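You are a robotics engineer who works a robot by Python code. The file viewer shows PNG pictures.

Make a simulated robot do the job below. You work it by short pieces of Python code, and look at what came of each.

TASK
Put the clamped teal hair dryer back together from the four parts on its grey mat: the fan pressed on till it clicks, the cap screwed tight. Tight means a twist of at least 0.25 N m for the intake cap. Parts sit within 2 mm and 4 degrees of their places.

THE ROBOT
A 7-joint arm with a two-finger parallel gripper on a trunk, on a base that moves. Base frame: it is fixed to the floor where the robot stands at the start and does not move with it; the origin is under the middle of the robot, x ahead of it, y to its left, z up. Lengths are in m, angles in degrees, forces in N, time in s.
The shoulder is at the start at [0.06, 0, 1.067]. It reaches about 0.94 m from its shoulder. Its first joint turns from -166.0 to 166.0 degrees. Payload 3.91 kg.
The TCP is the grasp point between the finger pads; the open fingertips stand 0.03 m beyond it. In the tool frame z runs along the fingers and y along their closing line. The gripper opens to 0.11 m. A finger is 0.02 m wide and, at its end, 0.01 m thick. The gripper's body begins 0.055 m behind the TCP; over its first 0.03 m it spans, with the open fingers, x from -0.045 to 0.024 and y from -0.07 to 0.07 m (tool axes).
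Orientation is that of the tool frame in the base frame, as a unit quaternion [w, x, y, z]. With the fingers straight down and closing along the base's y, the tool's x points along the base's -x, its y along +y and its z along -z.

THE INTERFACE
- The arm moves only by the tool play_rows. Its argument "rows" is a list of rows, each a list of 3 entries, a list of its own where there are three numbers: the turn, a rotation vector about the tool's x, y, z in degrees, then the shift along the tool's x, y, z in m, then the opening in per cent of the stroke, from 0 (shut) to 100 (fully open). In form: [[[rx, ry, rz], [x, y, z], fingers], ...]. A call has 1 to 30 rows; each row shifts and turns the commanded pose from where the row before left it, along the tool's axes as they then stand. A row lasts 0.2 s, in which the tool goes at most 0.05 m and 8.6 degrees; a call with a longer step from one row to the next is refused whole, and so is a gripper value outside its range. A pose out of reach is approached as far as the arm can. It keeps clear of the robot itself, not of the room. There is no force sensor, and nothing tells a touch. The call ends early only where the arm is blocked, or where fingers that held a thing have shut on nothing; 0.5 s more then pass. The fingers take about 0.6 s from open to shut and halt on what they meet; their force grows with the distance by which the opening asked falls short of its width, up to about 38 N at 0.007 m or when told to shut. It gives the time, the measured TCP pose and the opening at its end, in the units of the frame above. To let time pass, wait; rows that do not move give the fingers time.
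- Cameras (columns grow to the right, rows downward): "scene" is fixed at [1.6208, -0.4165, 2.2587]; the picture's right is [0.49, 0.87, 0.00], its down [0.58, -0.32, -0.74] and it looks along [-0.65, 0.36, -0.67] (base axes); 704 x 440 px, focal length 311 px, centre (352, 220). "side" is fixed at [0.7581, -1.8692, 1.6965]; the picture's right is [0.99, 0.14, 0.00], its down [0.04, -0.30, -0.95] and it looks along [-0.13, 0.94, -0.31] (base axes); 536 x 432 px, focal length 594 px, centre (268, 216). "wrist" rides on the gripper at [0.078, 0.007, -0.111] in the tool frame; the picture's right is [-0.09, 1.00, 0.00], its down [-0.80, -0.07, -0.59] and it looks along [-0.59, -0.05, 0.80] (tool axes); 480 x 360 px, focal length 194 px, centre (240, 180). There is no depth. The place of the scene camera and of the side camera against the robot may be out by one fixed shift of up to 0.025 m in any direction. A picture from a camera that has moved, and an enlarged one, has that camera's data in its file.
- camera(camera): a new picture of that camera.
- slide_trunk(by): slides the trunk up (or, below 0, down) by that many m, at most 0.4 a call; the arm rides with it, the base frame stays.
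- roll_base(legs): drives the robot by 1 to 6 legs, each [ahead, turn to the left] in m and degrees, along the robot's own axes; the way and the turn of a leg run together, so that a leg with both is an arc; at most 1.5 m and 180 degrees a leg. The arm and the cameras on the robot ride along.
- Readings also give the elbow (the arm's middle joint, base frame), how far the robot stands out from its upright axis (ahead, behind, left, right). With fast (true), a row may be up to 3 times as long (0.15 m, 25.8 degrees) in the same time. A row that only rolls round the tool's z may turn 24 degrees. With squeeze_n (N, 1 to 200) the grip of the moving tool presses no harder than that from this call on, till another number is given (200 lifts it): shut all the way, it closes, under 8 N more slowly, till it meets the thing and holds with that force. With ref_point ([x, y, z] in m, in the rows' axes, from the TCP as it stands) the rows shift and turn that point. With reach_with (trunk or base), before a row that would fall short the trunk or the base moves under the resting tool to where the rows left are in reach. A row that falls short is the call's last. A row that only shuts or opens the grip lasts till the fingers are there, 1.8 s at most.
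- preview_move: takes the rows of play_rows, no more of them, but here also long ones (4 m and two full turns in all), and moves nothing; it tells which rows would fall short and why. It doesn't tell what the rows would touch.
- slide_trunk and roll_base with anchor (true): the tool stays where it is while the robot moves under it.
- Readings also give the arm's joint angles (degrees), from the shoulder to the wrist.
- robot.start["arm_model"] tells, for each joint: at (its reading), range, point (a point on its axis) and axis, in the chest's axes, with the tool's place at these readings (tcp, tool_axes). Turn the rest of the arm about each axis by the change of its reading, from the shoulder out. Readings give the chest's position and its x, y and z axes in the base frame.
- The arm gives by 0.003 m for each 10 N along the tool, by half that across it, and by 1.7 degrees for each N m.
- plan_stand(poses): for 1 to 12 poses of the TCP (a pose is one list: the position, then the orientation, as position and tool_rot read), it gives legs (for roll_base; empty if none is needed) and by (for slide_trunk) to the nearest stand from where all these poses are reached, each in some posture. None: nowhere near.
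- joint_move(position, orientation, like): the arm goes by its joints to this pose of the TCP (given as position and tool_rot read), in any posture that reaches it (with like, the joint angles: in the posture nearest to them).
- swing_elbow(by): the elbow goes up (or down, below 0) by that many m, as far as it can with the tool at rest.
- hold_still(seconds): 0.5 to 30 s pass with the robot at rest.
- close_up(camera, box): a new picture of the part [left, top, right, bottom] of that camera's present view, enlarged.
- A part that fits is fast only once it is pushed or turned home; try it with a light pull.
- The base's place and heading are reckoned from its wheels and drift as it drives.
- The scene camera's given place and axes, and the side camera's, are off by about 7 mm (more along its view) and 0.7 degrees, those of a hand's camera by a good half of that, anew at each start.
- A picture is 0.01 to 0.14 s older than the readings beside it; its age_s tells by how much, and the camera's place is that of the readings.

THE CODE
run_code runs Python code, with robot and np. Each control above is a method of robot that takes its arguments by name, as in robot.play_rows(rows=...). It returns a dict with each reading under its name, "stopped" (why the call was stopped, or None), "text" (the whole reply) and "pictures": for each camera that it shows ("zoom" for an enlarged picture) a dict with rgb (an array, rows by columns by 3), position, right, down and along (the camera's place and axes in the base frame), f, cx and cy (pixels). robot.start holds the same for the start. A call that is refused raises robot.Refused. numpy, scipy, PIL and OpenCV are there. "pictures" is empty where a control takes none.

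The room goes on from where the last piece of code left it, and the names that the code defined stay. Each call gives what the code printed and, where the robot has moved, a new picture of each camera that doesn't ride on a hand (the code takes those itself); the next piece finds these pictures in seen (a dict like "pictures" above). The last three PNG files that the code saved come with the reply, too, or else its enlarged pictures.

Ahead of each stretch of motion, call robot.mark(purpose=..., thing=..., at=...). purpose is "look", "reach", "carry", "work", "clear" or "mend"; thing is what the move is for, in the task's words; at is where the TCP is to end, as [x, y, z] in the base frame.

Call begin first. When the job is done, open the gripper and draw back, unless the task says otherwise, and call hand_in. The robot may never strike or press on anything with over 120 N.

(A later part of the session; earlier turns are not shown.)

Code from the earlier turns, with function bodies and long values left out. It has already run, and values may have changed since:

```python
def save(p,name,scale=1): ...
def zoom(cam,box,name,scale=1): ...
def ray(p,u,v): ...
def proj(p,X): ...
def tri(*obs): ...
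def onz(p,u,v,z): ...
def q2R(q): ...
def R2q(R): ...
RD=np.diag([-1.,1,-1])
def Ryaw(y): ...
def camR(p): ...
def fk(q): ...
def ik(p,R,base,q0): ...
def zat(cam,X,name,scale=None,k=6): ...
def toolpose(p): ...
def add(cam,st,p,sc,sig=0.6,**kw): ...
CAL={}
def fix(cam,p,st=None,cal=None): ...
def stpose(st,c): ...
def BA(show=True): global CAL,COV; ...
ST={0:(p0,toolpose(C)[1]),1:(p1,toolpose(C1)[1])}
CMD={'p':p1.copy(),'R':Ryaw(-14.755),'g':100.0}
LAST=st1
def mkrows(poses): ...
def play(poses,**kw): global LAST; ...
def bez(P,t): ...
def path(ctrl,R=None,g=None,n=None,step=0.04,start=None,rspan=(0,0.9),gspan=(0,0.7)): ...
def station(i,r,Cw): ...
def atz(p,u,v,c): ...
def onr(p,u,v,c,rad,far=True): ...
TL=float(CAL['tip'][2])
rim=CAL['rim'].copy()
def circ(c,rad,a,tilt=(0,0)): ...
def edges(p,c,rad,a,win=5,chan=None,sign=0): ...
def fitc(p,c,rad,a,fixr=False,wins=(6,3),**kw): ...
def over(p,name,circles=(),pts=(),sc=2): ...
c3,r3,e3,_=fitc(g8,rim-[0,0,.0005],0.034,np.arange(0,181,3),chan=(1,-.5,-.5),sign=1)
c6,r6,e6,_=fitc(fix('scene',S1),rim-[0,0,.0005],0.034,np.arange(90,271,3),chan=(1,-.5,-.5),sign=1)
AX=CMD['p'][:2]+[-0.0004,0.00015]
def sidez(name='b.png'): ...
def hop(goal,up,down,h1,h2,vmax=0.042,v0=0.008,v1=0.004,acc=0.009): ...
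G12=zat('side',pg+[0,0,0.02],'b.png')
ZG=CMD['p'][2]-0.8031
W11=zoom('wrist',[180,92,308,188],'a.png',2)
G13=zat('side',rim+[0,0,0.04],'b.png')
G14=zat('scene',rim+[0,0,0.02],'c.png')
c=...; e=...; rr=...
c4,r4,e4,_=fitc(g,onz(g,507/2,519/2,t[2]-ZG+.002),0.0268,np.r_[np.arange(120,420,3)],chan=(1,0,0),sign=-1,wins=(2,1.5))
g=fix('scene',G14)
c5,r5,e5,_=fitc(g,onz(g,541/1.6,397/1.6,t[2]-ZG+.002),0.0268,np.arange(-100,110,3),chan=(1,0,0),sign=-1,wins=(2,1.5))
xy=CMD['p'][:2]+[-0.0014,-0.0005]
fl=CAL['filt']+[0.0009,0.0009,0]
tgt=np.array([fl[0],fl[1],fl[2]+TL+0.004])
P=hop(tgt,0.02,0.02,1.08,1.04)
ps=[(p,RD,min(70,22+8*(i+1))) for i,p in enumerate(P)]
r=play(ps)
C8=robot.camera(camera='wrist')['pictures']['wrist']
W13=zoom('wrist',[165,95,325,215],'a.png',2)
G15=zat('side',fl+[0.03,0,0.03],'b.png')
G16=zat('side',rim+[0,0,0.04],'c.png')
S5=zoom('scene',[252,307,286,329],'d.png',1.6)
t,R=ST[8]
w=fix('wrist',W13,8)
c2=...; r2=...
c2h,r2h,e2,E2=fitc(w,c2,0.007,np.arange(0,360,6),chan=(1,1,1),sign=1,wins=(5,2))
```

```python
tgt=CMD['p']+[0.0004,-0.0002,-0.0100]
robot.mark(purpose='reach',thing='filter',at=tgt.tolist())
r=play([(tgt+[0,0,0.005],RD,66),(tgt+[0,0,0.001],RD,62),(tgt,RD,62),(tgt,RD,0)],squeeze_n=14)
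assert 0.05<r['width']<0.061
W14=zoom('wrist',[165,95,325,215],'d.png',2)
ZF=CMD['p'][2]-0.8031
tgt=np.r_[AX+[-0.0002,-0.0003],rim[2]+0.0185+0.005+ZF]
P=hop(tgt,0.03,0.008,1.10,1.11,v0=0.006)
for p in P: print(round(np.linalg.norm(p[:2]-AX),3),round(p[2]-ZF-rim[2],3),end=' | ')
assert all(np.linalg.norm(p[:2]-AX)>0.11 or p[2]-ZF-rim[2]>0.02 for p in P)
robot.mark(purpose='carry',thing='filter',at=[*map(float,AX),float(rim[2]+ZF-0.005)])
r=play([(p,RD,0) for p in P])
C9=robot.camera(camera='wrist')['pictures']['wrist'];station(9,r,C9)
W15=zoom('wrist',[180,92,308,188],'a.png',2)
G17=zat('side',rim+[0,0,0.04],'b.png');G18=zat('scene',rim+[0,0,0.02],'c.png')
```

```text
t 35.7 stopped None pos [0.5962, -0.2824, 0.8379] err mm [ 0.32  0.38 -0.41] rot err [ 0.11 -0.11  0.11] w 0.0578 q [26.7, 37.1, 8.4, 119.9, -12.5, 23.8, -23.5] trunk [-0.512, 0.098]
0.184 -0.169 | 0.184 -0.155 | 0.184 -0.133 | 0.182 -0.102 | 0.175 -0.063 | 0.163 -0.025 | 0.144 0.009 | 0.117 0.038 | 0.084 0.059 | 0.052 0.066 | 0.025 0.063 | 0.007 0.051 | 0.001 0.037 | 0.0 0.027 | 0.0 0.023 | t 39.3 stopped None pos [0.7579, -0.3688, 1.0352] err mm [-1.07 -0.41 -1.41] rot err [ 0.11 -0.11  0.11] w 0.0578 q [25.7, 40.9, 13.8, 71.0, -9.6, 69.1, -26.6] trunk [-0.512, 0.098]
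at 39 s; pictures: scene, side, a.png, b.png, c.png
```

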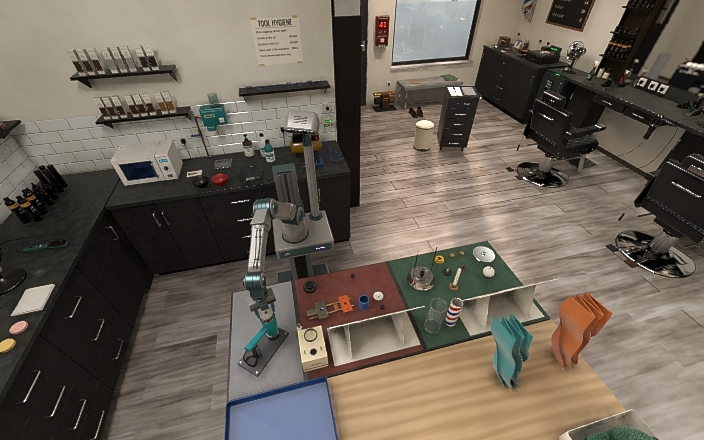

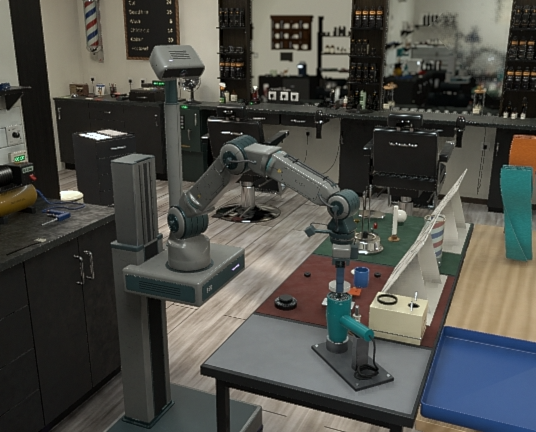

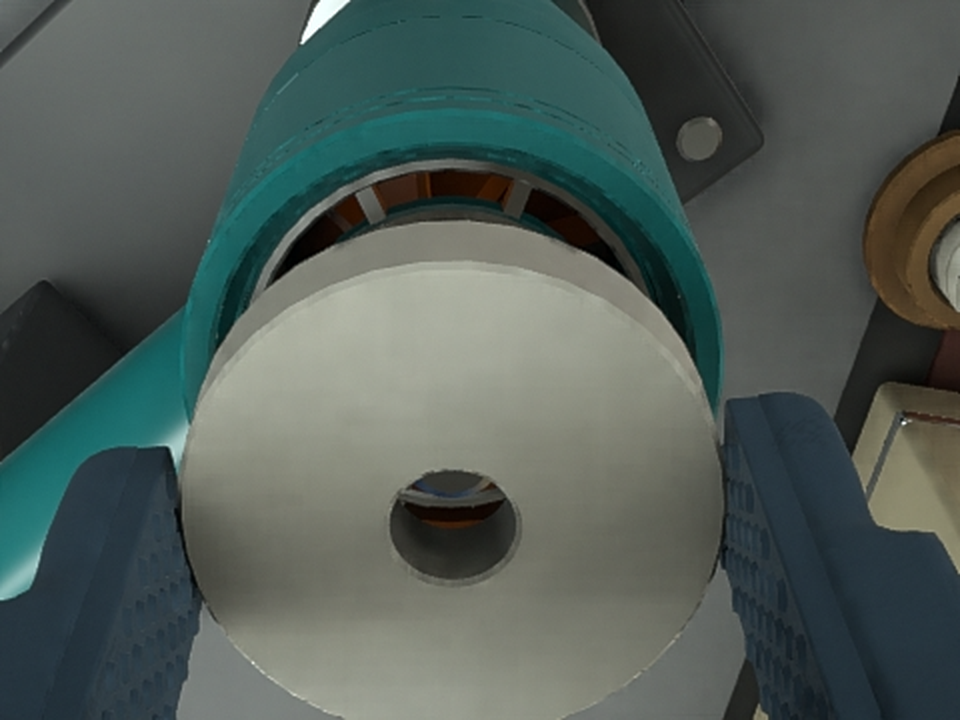

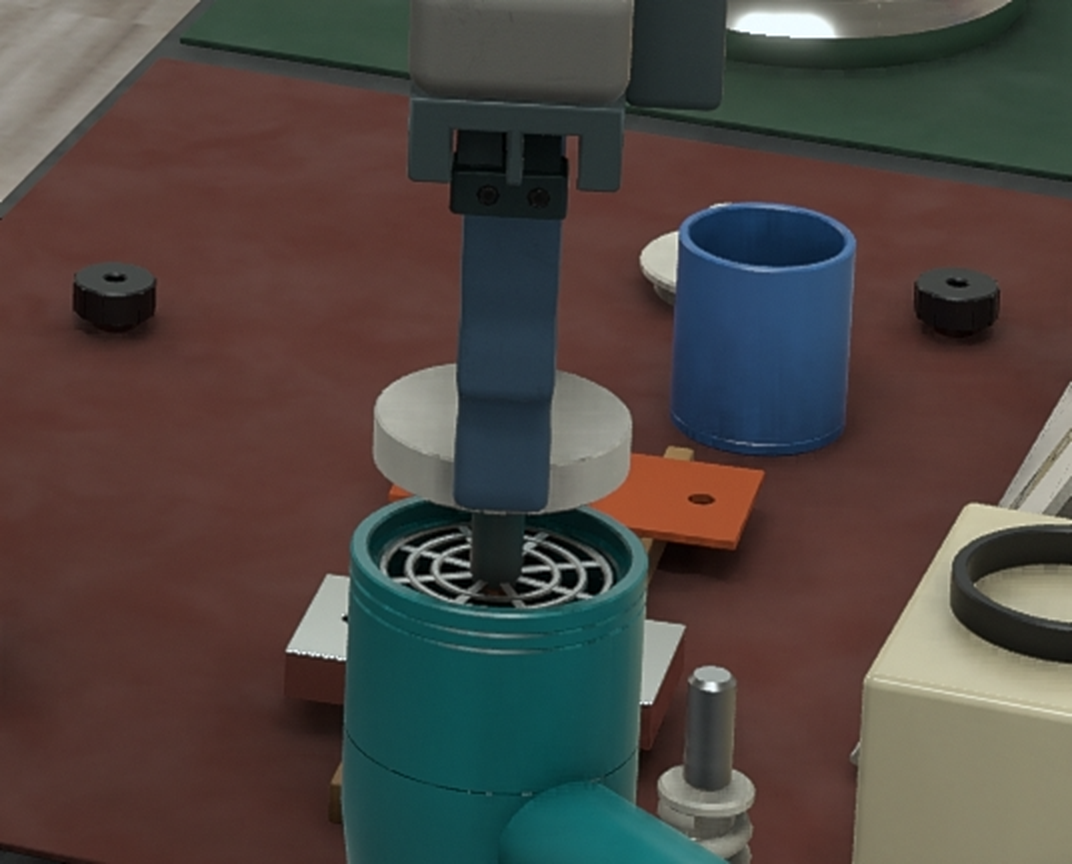

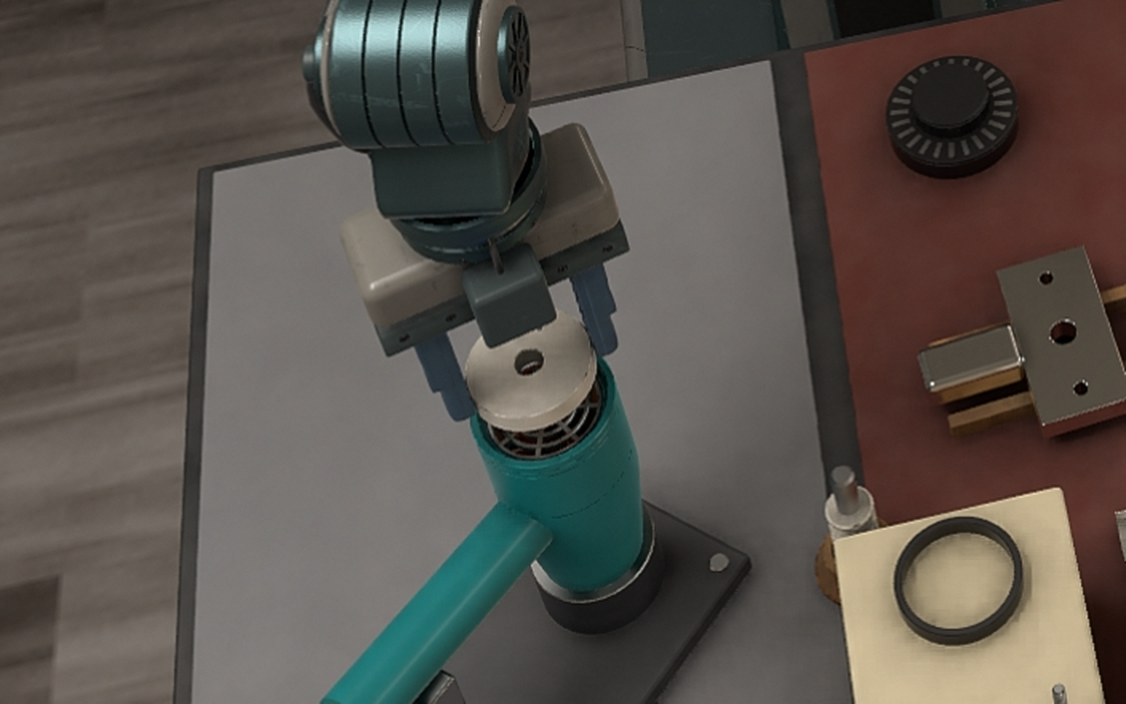

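```python
ST[9]=(CMD['p'].copy(),ST[9][1]);t,R=ST[9];w=fix('wrist',W15,9)
c,rr,e,E=fitc(w,np.r_[t[:2],rim[2]-.0005],0.034,np.r_[np.arange(90,126,2),np.arange(230,262,2)],wins=(7,3),chan=(1,-.5,-.5),sign=1,fixr=True);print('rim',c-t,rr,e)
c2,r2,e2,E2=fitc(w,t+[0.0004,0,-ZF+.012],0.0068,np.arange(0,360,6),chan=(1,1,1),sign=1,wins=(5,2));print('hole',c2-t,r2,e2)
over(w,'a.png',[(c,rr),(c2,r2),(c2,0.029)])
g=fix('side',G17)
c4,r4,e4,_=fitc(g,onz(g,503/2,416/2,t[2]-ZF+.0115),0.029,np.r_[np.arange(0,60,3),np.arange(120,181,3)],chan=(1,1,1),sign=-1,wins=(3,1.5));print('side',c4,r4,e4,'rim',c3,c4-c3,'peg',onz(fix('side',G16),500/2,473/2,rim[2]+.0185)-c3)
g=fix('scene',G18);print('scene hole',onz(g,529/1.6,362/1.6,t[2]-ZF+.012)-c6)
save(S5,'b.png',1.6)
```

```text
rim [-0.0001  0.0001 -0.0592] 0.034000078701196014 0.10460800441822182
hole [-0.0005  0.0001 -0.0232] 0.006738032527041201 0.02325897610791711
side [ 0.7572 -0.3706  1.0129] 0.028982982002529897 0.07391888080575393 rim [ 0.7576 -0.3683  0.9774] [-0.0004 -0.0023  0.0355] peg [-0.0005  0.0015  0.019 ]
scene hole [ 0.0003 -0.      0.036 ]
at 39 s; pictures: a.png, b.png
```

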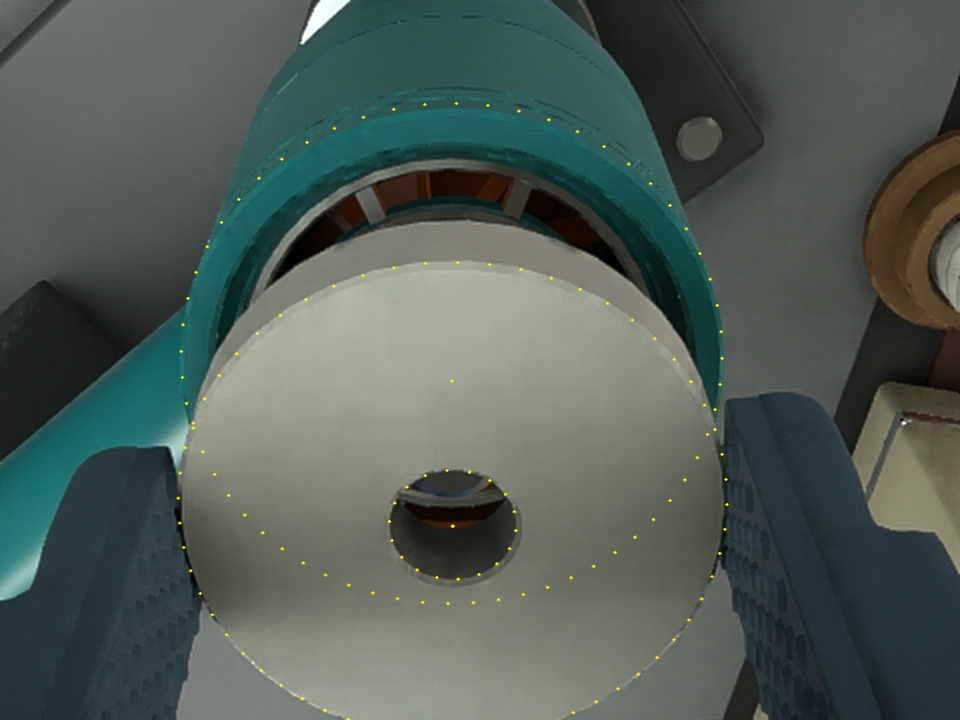

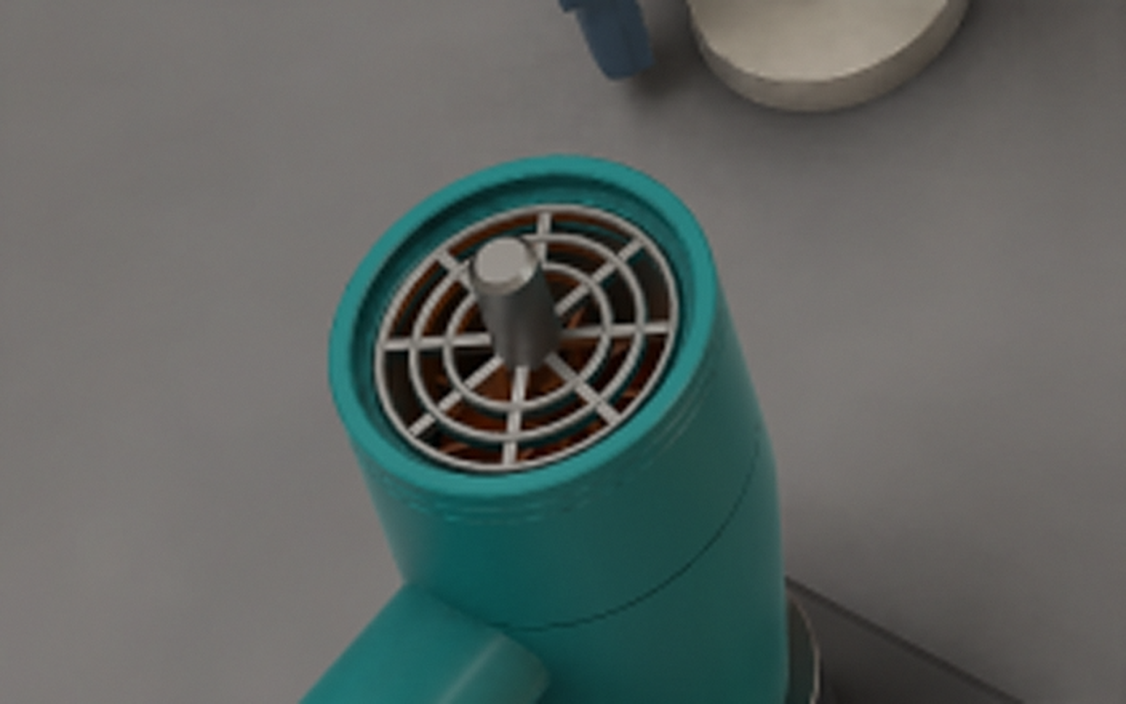

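```python
xy=CMD['p'][:2]+[0.0001,0]
r=play([(np.r_[xy,z],RD,0) for z in [1.0335,1.0305,1.027,1.022,1.017,1.0135,1.011,1.009,1.0073]])
print(LAST['chest axes'])
G19=zat('side',rim+[0,0,0.04],'b.png');W16=zoom('wrist',[168,92,320,206],'a.png',2);S6=zoom('scene',[252,307,286,329],'c.png',1.6)
```

```text
t 41.6 stopped None pos [0.7586, -0.3687, 1.0077] err mm [-0.47 -0.31  0.4 ] rot err [ 0.11 -0.11  0.11] w 0.0578 q [25.6, 42.3, 13.4, 73.2, -9.9, 65.5, -26.4] trunk [-0.512, 0.098]
[[0.9669, -0.2552, 0.0001], [0.2552, 0.9669, -0.0001], [-0.0001, 0.0001, 1.0]]
at 42 s; pictures: scene, side, b.png, a.png, c.png
```

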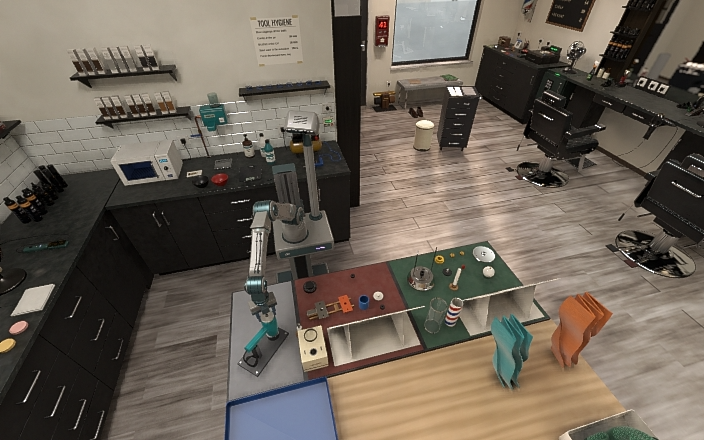

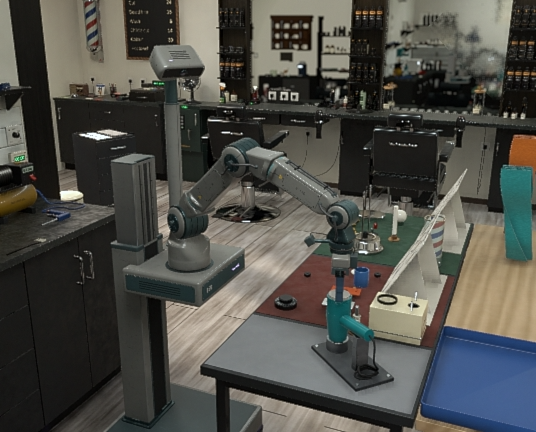

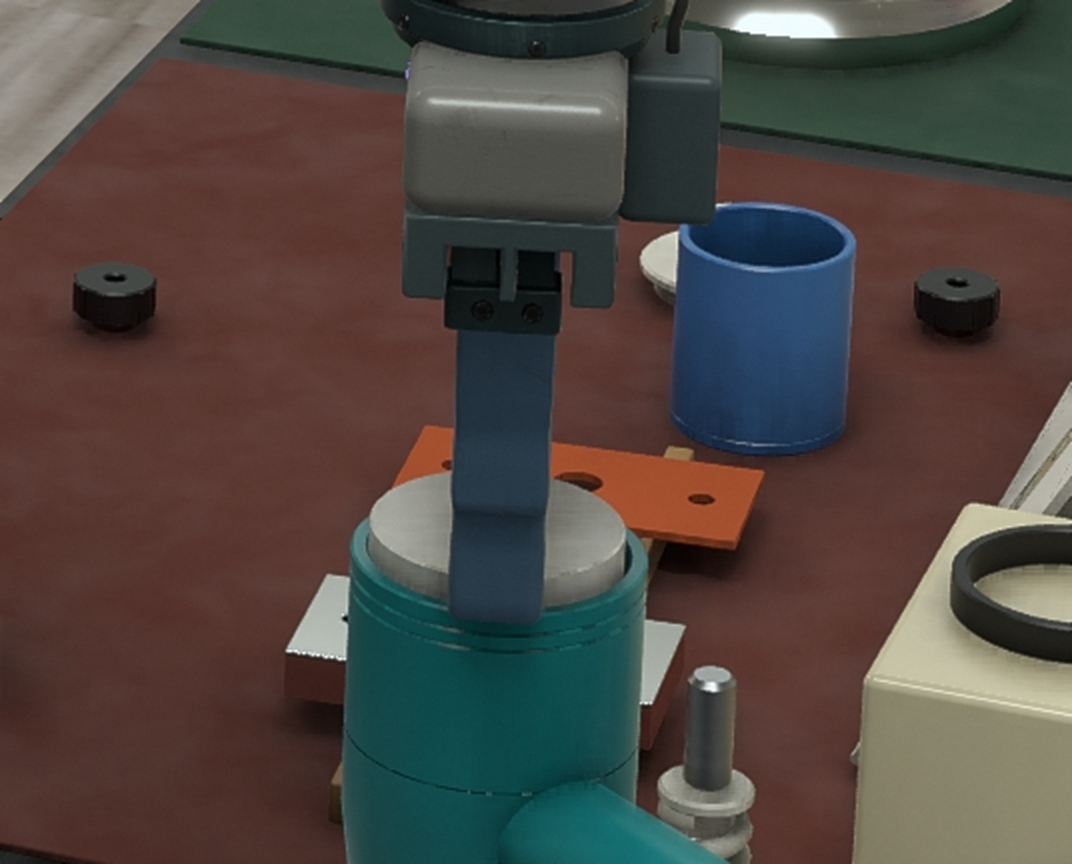

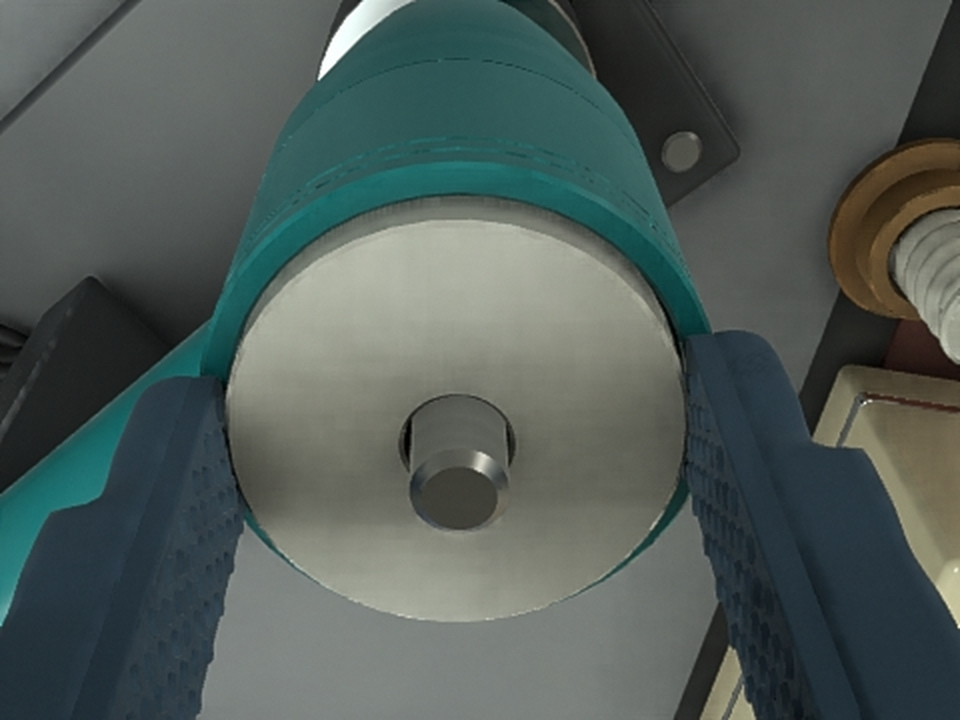

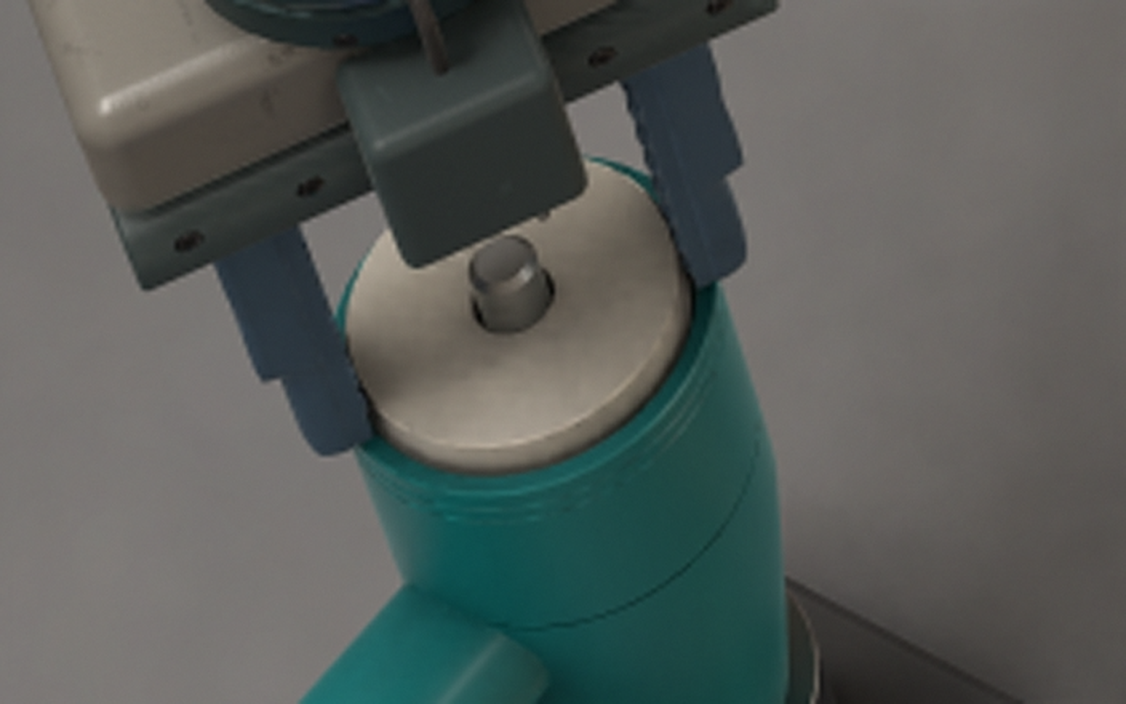

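```python
cp=CAL['cap'];g=fix('side',G12)
print('knob foot',onr(g,252/2,703/2,cp,0.0218,False),'shoulder',onr(g,251/2,742/2,cp,0.0375,False),'bottom',onr(g,251/2,786/2,cp,0.0375,False),'top',onr(g,252/2,663/2,cp,0.021,False))
robot.mark(purpose='clear',thing='filter',at=CMD['p'].tolist())
r=play([(CMD['p'],RD,63)],squeeze_n=200)
tgt=np.array([cp[0]+0.0005,cp[1]+0.0008,cp[2]+TL+0.004])
P=hop(tgt,0.03,0.02,1.09,1.04)
n=len(P)
ps=[(p,Ryaw(80*np.clip((i-1)/(n-5),0,1)),63 if i<4 else 58) for i,p in enumerate(P)]
print(np.array(P)[:6],len(ps),robot.preview_move(rows=mkrows(ps))['text'])
robot.mark(purpose='reach',thing='intake cap',at=[float(tgt[0]),float(tgt[1]),0.852])
r=play(ps)
C10=robot.camera(camera='wrist')['pictures']['wrist'];station(10,r,C10)
W17=zoom('wrist',[165,85,325,205],'a.png',2)
G20=zat('side',cp+[0.0,0,0.02],'b.png');G21=zat('side',rim+[0,0,0.04],'c.png');S7=zoom('scene',[252,307,286,329],'d.png',1.6)
t,R=ST[10];w=fix('wrist',W17,10)
c2,r2,e2,E2=fitc(w,np.r_[t[:2],cp[2]-0.0135],0.0375,np.arange(0,170,3),chan=(1,-.5,-.5),sign=1,wins=(9,3));print('cap',c2-t,r2,e2)
over(w,'a.png',[(c2,r2),(np.r_[c2[:2],cp[2]],0.021),(np.r_[c2[:2],0.8035],r2)]);save(G20,'b.png',2);save(G21,'c.png',2)
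```

```text
knob foot [ 0.0023 -0.0217 -0.0124] shoulder [ 0.0038 -0.0373 -0.0163] bottom [ 0.004  -0.0373 -0.0295] top [ 0.002  -0.0209 -0.0007]
t 42.4 stopped None pos [0.758, -0.3695, 1.0064] err mm [-1.07 -1.11 -0.9 ] rot err [0.11 0.   0.11] w 0.0697 q [25.6, 42.4, 13.4, 73.3, -9.9, 65.4, -26.4] trunk [-0.512, 0.098]
[[ 0.7591 -0.3684  1.0147]
 [ 0.7591 -0.3684  1.0304]
 [ 0.7538 -0.3603  1.0504]
 [ 0.7365 -0.334   1.0572]
 [ 0.7152 -0.3016  1.0562]
 [ 0.6942 -0.2695  1.0504]] 17 every row is in reach
t 46.1 stopped None pos [0.5811, -0.0968, 0.8653] err mm [-0.    0.49 -0.87] rot err [ 0.07 -0.09 -0.07] w 0.0636 q [16.6, 28.3, 24.2, 135.9, -32.9, 21.1, -58.6] trunk [-0.512, 0.098]
cap [ 0.0001 -0.0009 -0.0459] 0.037856273565353656 0.04426669555737672
at 46 s; pictures: scene, side, a.png, b.png, c.png
```

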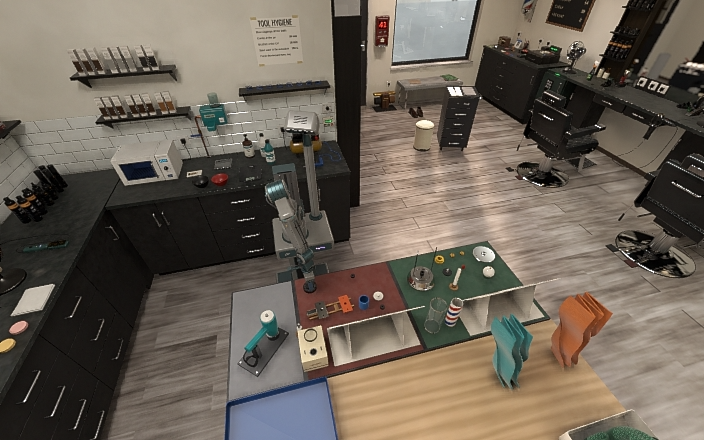

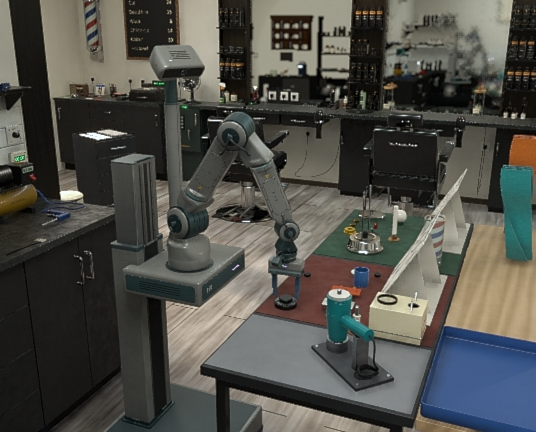

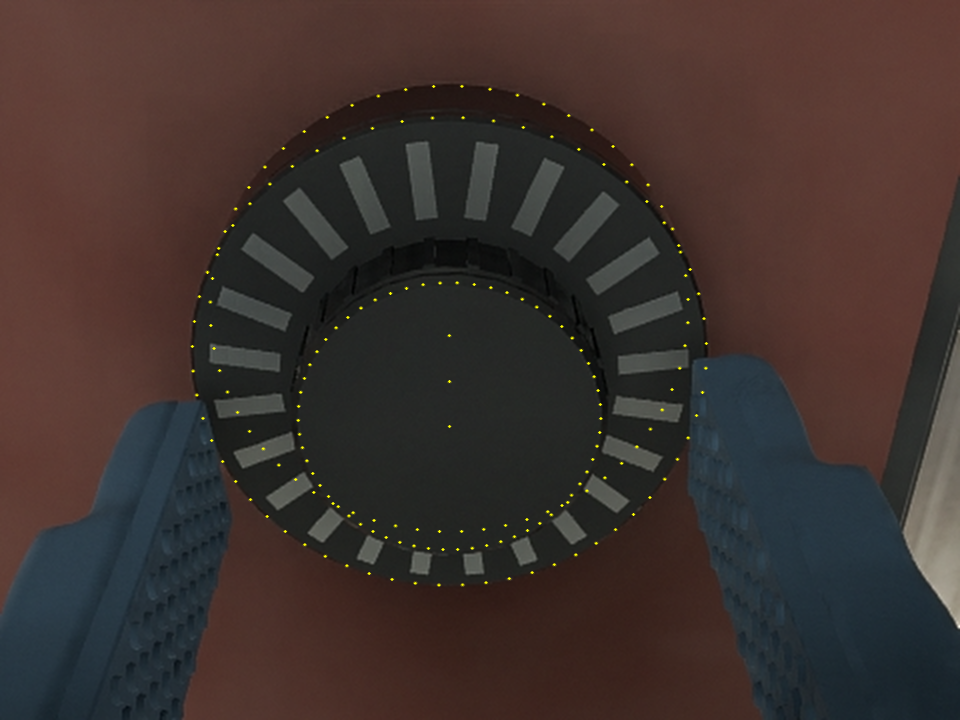

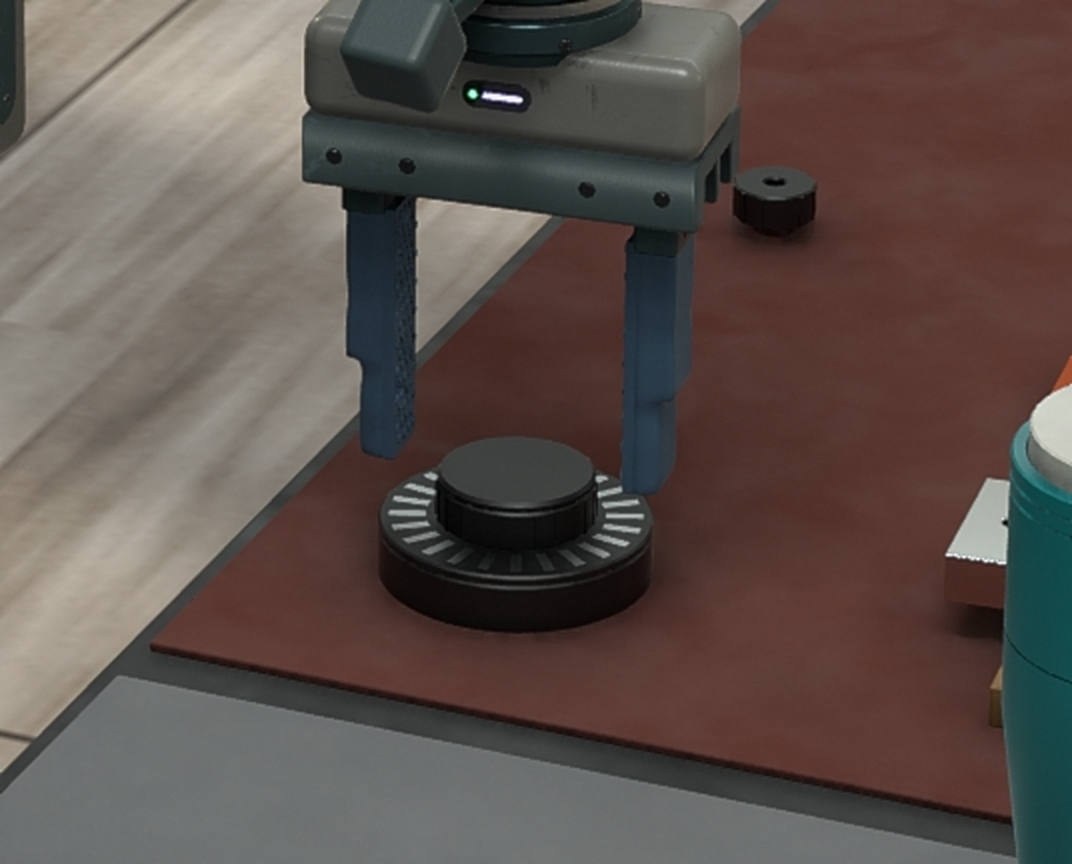

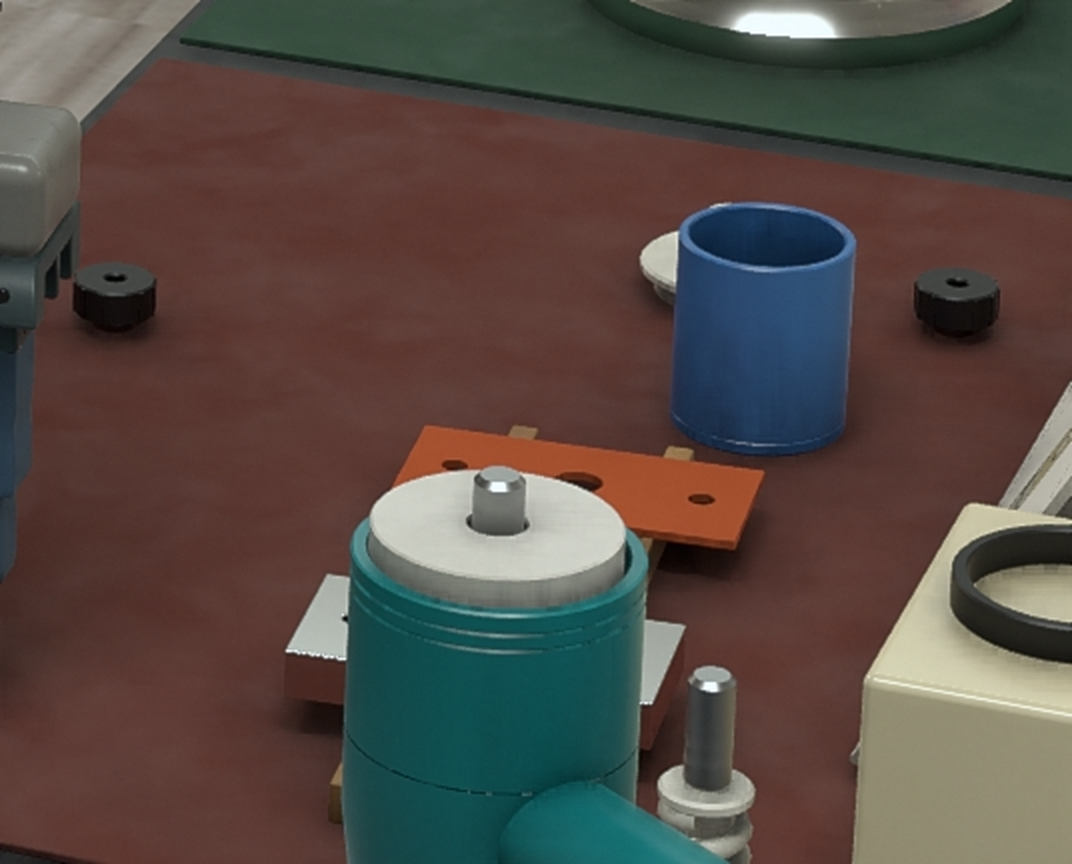

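```python
tgt=np.r_[CMD['p'][:2]+[0.0001,-0.0009],0.8519]
robot.mark(purpose='reach',thing='intake cap',at=tgt.tolist())
R8=Ryaw(80)
r=play([(tgt+[0,0,0.009],R8,56),(tgt+[0,0,0.003],R8,52),(tgt,R8,50),(tgt,R8,50),(tgt,R8,0)])
assert 0.038<r['width']<0.047
W18=zoom('wrist',[165,85,325,205],'d.png',2)
ZC=CMD['p'][2]-0.8031
tgt=np.r_[AX+[-0.0002,-0.0003],rim[2]+0.006+ZC]
P=hop(tgt,0.03,0.022,1.10,1.14,v0=0.006);n=len(P)
for p in P: print(round(np.linalg.norm(p[:2]-AX),3),round(p[2]-ZC-rim[2],3),end=' | ')
assert all(not(0.003<np.linalg.norm(p[:2]-AX)<0.12) or p[2]-ZC-rim[2]>0.028 for p in P)
ps=[(p,Ryaw(80+55*np.clip((i-1)/(n-5),0,1)),0) for i,p in enumerate(P)]
print(robot.preview_move(rows=mkrows(ps))['text'])
robot.mark(purpose='carry',thing='intake cap',at=[*map(float,AX),float(rim[2]+ZC-0.004)])
r=play(ps);print(r['text'])
C11=robot.camera(camera='wrist')['pictures']['wrist'];station(11,r,C11)
W19=zoom('wrist',[165,85,325,205],'a.png',2)
G22=zat('side',rim+[0,0,0.04],'b.png');G23=zat('scene',rim+[0,0,0.02],'c.png')
```

```text
t 48.0 stopped None pos [0.58, -0.0987, 0.8508] err mm [-1.2  -0.51 -1.1 ] rot err [ 0.07 -0.09 -0.07] w 0.0419 q [14.2, 30.4, 21.4, 135.8, -35.0, 18.8, -56.6] trunk [-0.512, 0.098]
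0.323 -0.169 | 0.323 -0.155 | 0.323 -0.132 | 0.318 -0.1 | 0.305 -0.062 | 0.284 -0.028 | 0.257 0.002 | 0.225 0.026 | 0.189 0.045 | 0.151 0.059 | 0.112 0.067 | 0.072 0.07 | 0.038 0.065 | 0.013 0.053 | 0.001 0.036 | 0.0 0.02 | 0.0 0.01 | 0.0 0.006 | every row is in reach
t 52.7 stopped None pos [0.7587, -0.3701, 1.0322] err mm [-0.27 -1.71 -0.5 ] rot err [ 0.04  0.11 -0.18] w 0.0419 q [40.5, 46.7, 41.9, 70.9, -30.4, 73.3, -148.9] trunk [-0.512, 0.098]
t: 52.7
position: [0.7587, -0.3701, 1.0322]
tool_rot: [0.0, 0.923, -0.384, -0.001]
width: 0.0419
joint angles: [40.5, 46.7, 41.9, 70.9, -30.4, 73.3, -148.9]
elbow: [0.431, -0.2668, 1.3096]
joints allow a turn about the tool's z of: [360.0, -30.0]
trunk travel left (down, up): [-0.512, 0.098]
robot x, y, heading: [0.1823, -0.021, -14.8]
stands out: [0.736, 0.258, 0.258, 0.258]
chest position: [0.1816, -0.0241, 1.0673]
chest axes: [[0.9669, -0.2552, -0.0001], [0.2552, 0.9669, 0.0], [0.0001, 0.0, 1.0]]
at 53 s; pictures: scene, side, a.png, b.png, c.png
```

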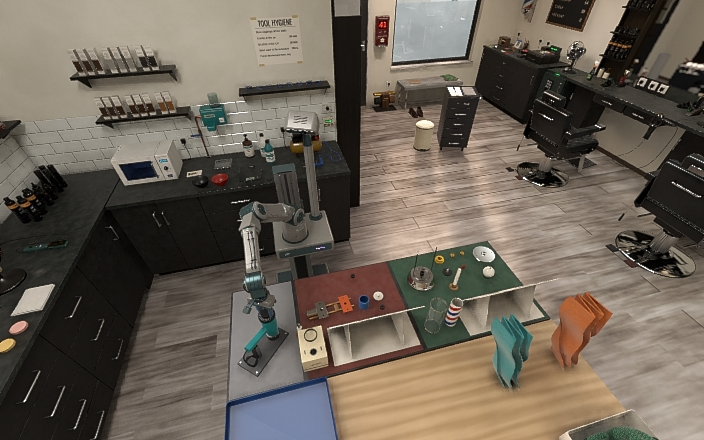

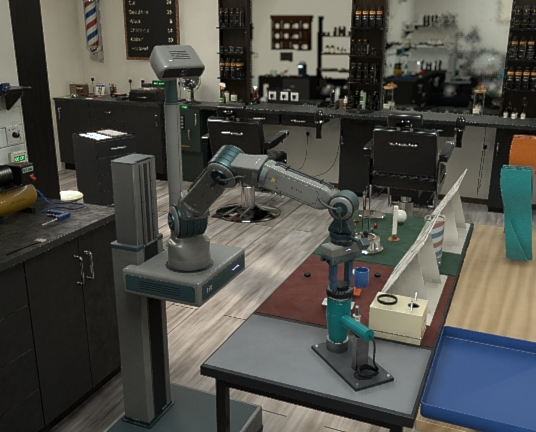

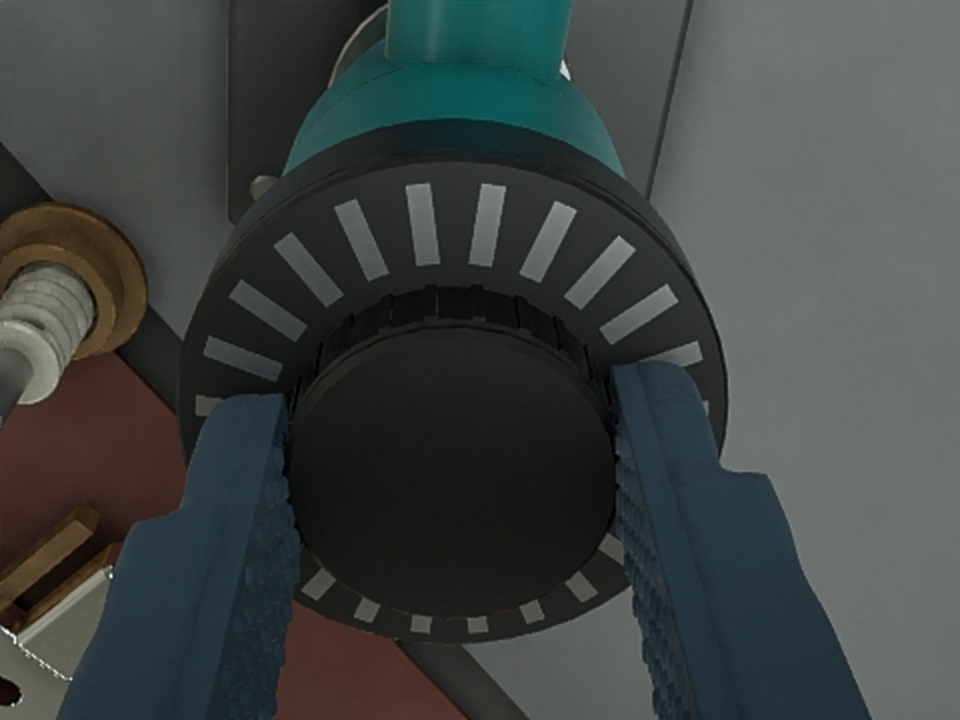

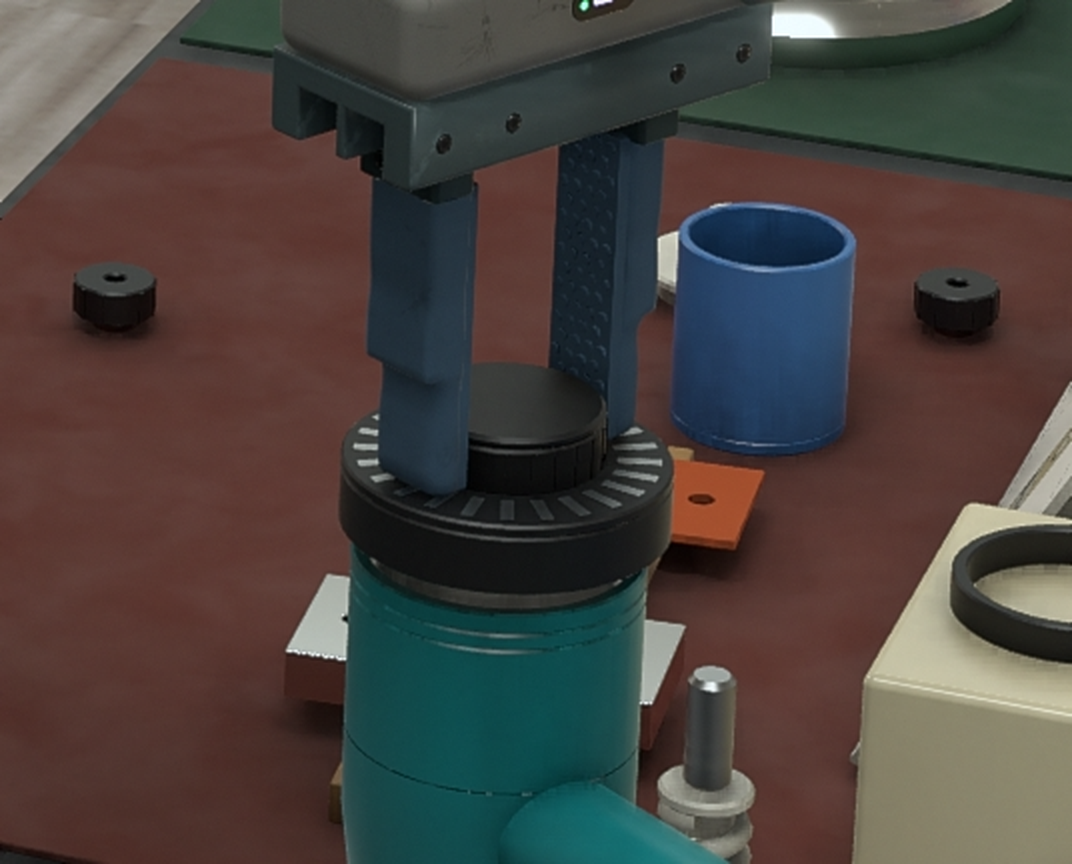

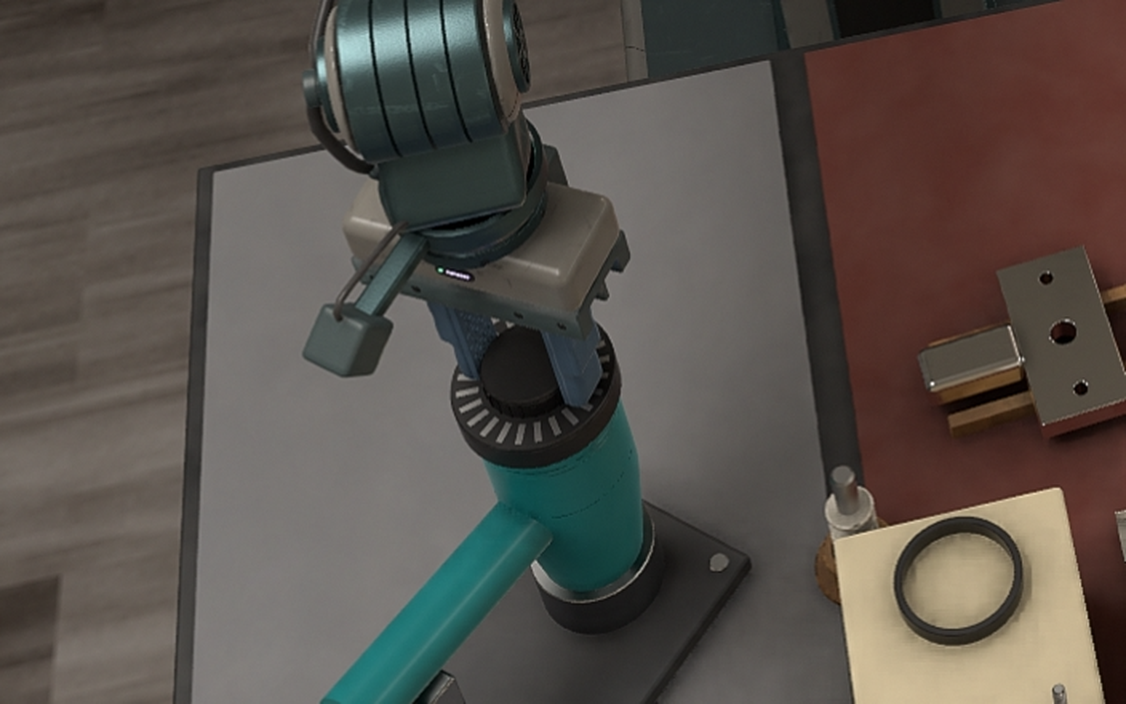

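```python
t=CMD['p'];zb=t[2]-ZC
g=fix('side',G22)
c4,r4,e4,_=fitc(g,np.r_[c3[:2]+[.001,0],zb],0.0375,np.arange(180,361,3),wins=(3,1.5));print('side',c4-c3,r4,e4)
over(g,'a.png',[(c3,r3),(c4,r4),(c4+[0,0,0.015],r4)])
g=fix('scene',G23)
c5,r5,e5,_=fitc(g,np.r_[c6[:2]+[.001,0],zb],0.0375,np.arange(-90,91,3),wins=(2.5,1.5));print('scene',c5-c6,r5,e5)
over(g,'b.png',[(c5,r5),(c6,r6)],sc=1.6)
ST[11]=(CMD['p'].copy(),ST[11][1]);w=fix('wrist',W19,11)
c2,r2,e2,E2=fitc(w,np.r_[t[:2],zb],0.0377,np.arange(-100,11,3),wins=(6,2),fixr=True);print('cap in tool',ST[11][1].T@(c2-t),r2,e2)
over(w,'c.png',[(c2,r2),(c2+[0,0,.0155],r2),(c2+[0,0,.0298],.021)])
```

```text
side [0.0012 0.0022 0.0065] 0.03800945615992821 0.1082339963268189
scene [-0.0002 -0.0003  0.0065] 0.037841395544992926 0.07244860568998007
cap in tool [0.0002 0.     0.0488] 0.0377000360918681 0.057026205898313975
at 53 s; pictures: a.png, b.png, c.png
```

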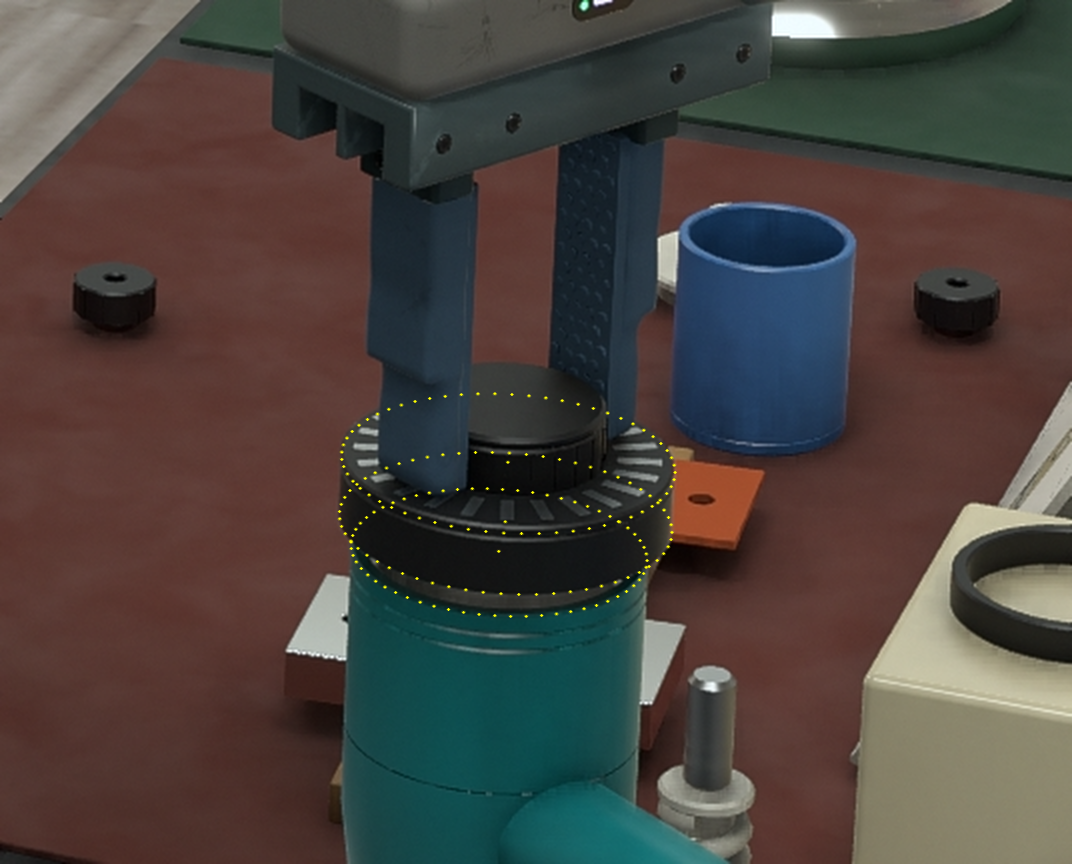

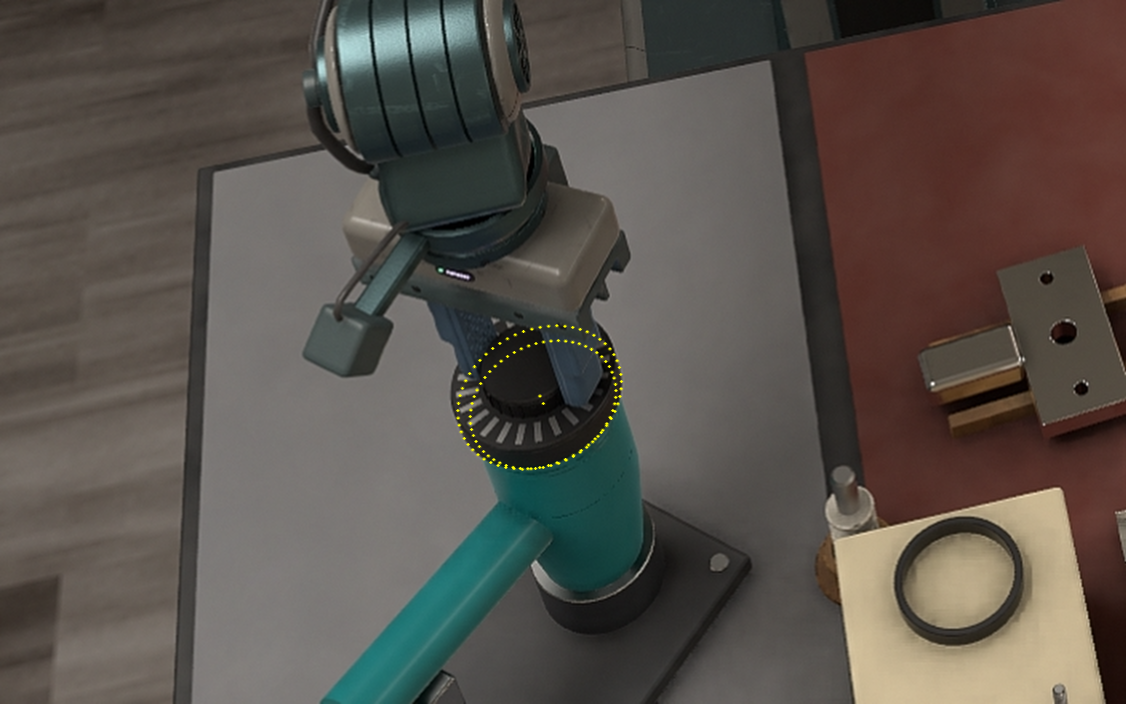

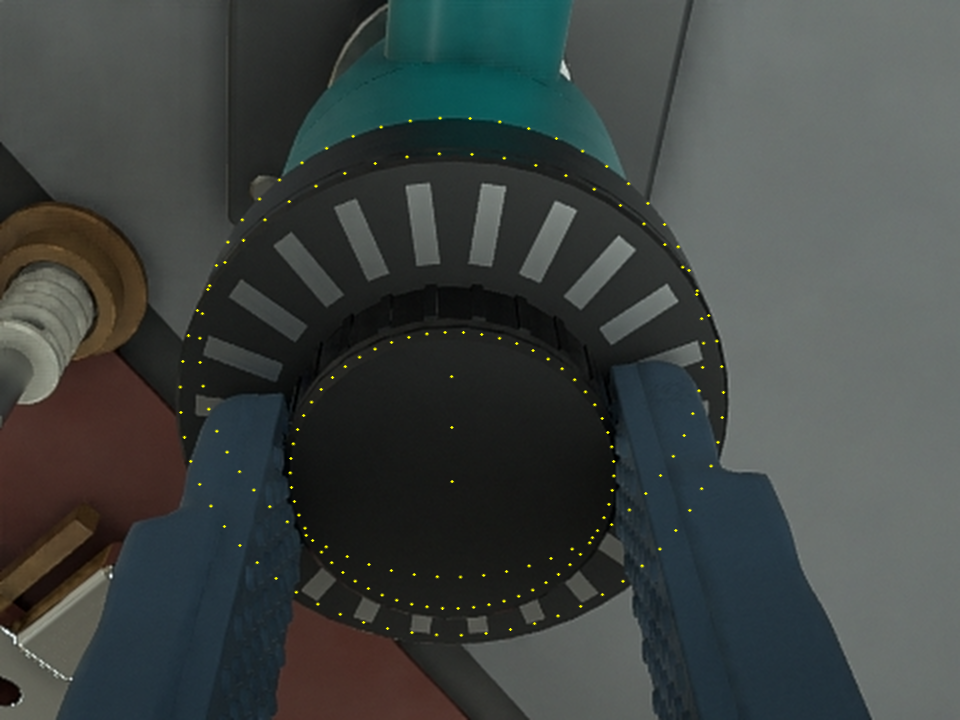

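```python
xy=CMD['p'][:2]+[-0.0011,0.0003];RC=Ryaw(135)
r=play([(np.r_[xy,z],RC,0) for z in [1.030,1.0275,1.025,1.023,1.0212]])
print(LAST['chest axes'])
def capz(name='b.png',z0=None):
    G=zat('side',rim+[0,0,0.04],name);g=fix('side',G);z=(z0 or LAST['position'][2]-ZC+0.001)
    c,r_,e,_=fitc(g,np.r_[c3[:2],z],0.038,np.arange(180,361,3),wins=(5,2),fixr=True)
    u,v=proj(g,c);d=atz(g,u,v,np.r_[c3[:2],rim[2]]);print('cap lower edge rel rim mm',(d*1e3).round(2),e)
    over(g,name,[(c,r_)]);return G
G24=capz();W20=zoom('wrist',[165,85,325,205],'a.png',2)
```

```text
t 53.8 stopped None pos [0.7582, -0.3682, 1.0258] err mm [ 0.33 -0.11  4.6 ] rot err [ 0.    0.   -0.18] w 0.0419 q [41.2, 47.3, 43.0, 71.9, -31.7, 72.6, -148.0] trunk [-0.512, 0.098]
[[0.9669, -0.2552, 0.0001], [0.2552, 0.9669, 0.0], [-0.0001, 0.0, 1.0]]
cap lower edge rel rim mm [0.21 0.   0.27] 0.1532301643439246
at 54 s; pictures: scene, side, b.png, a.png
```

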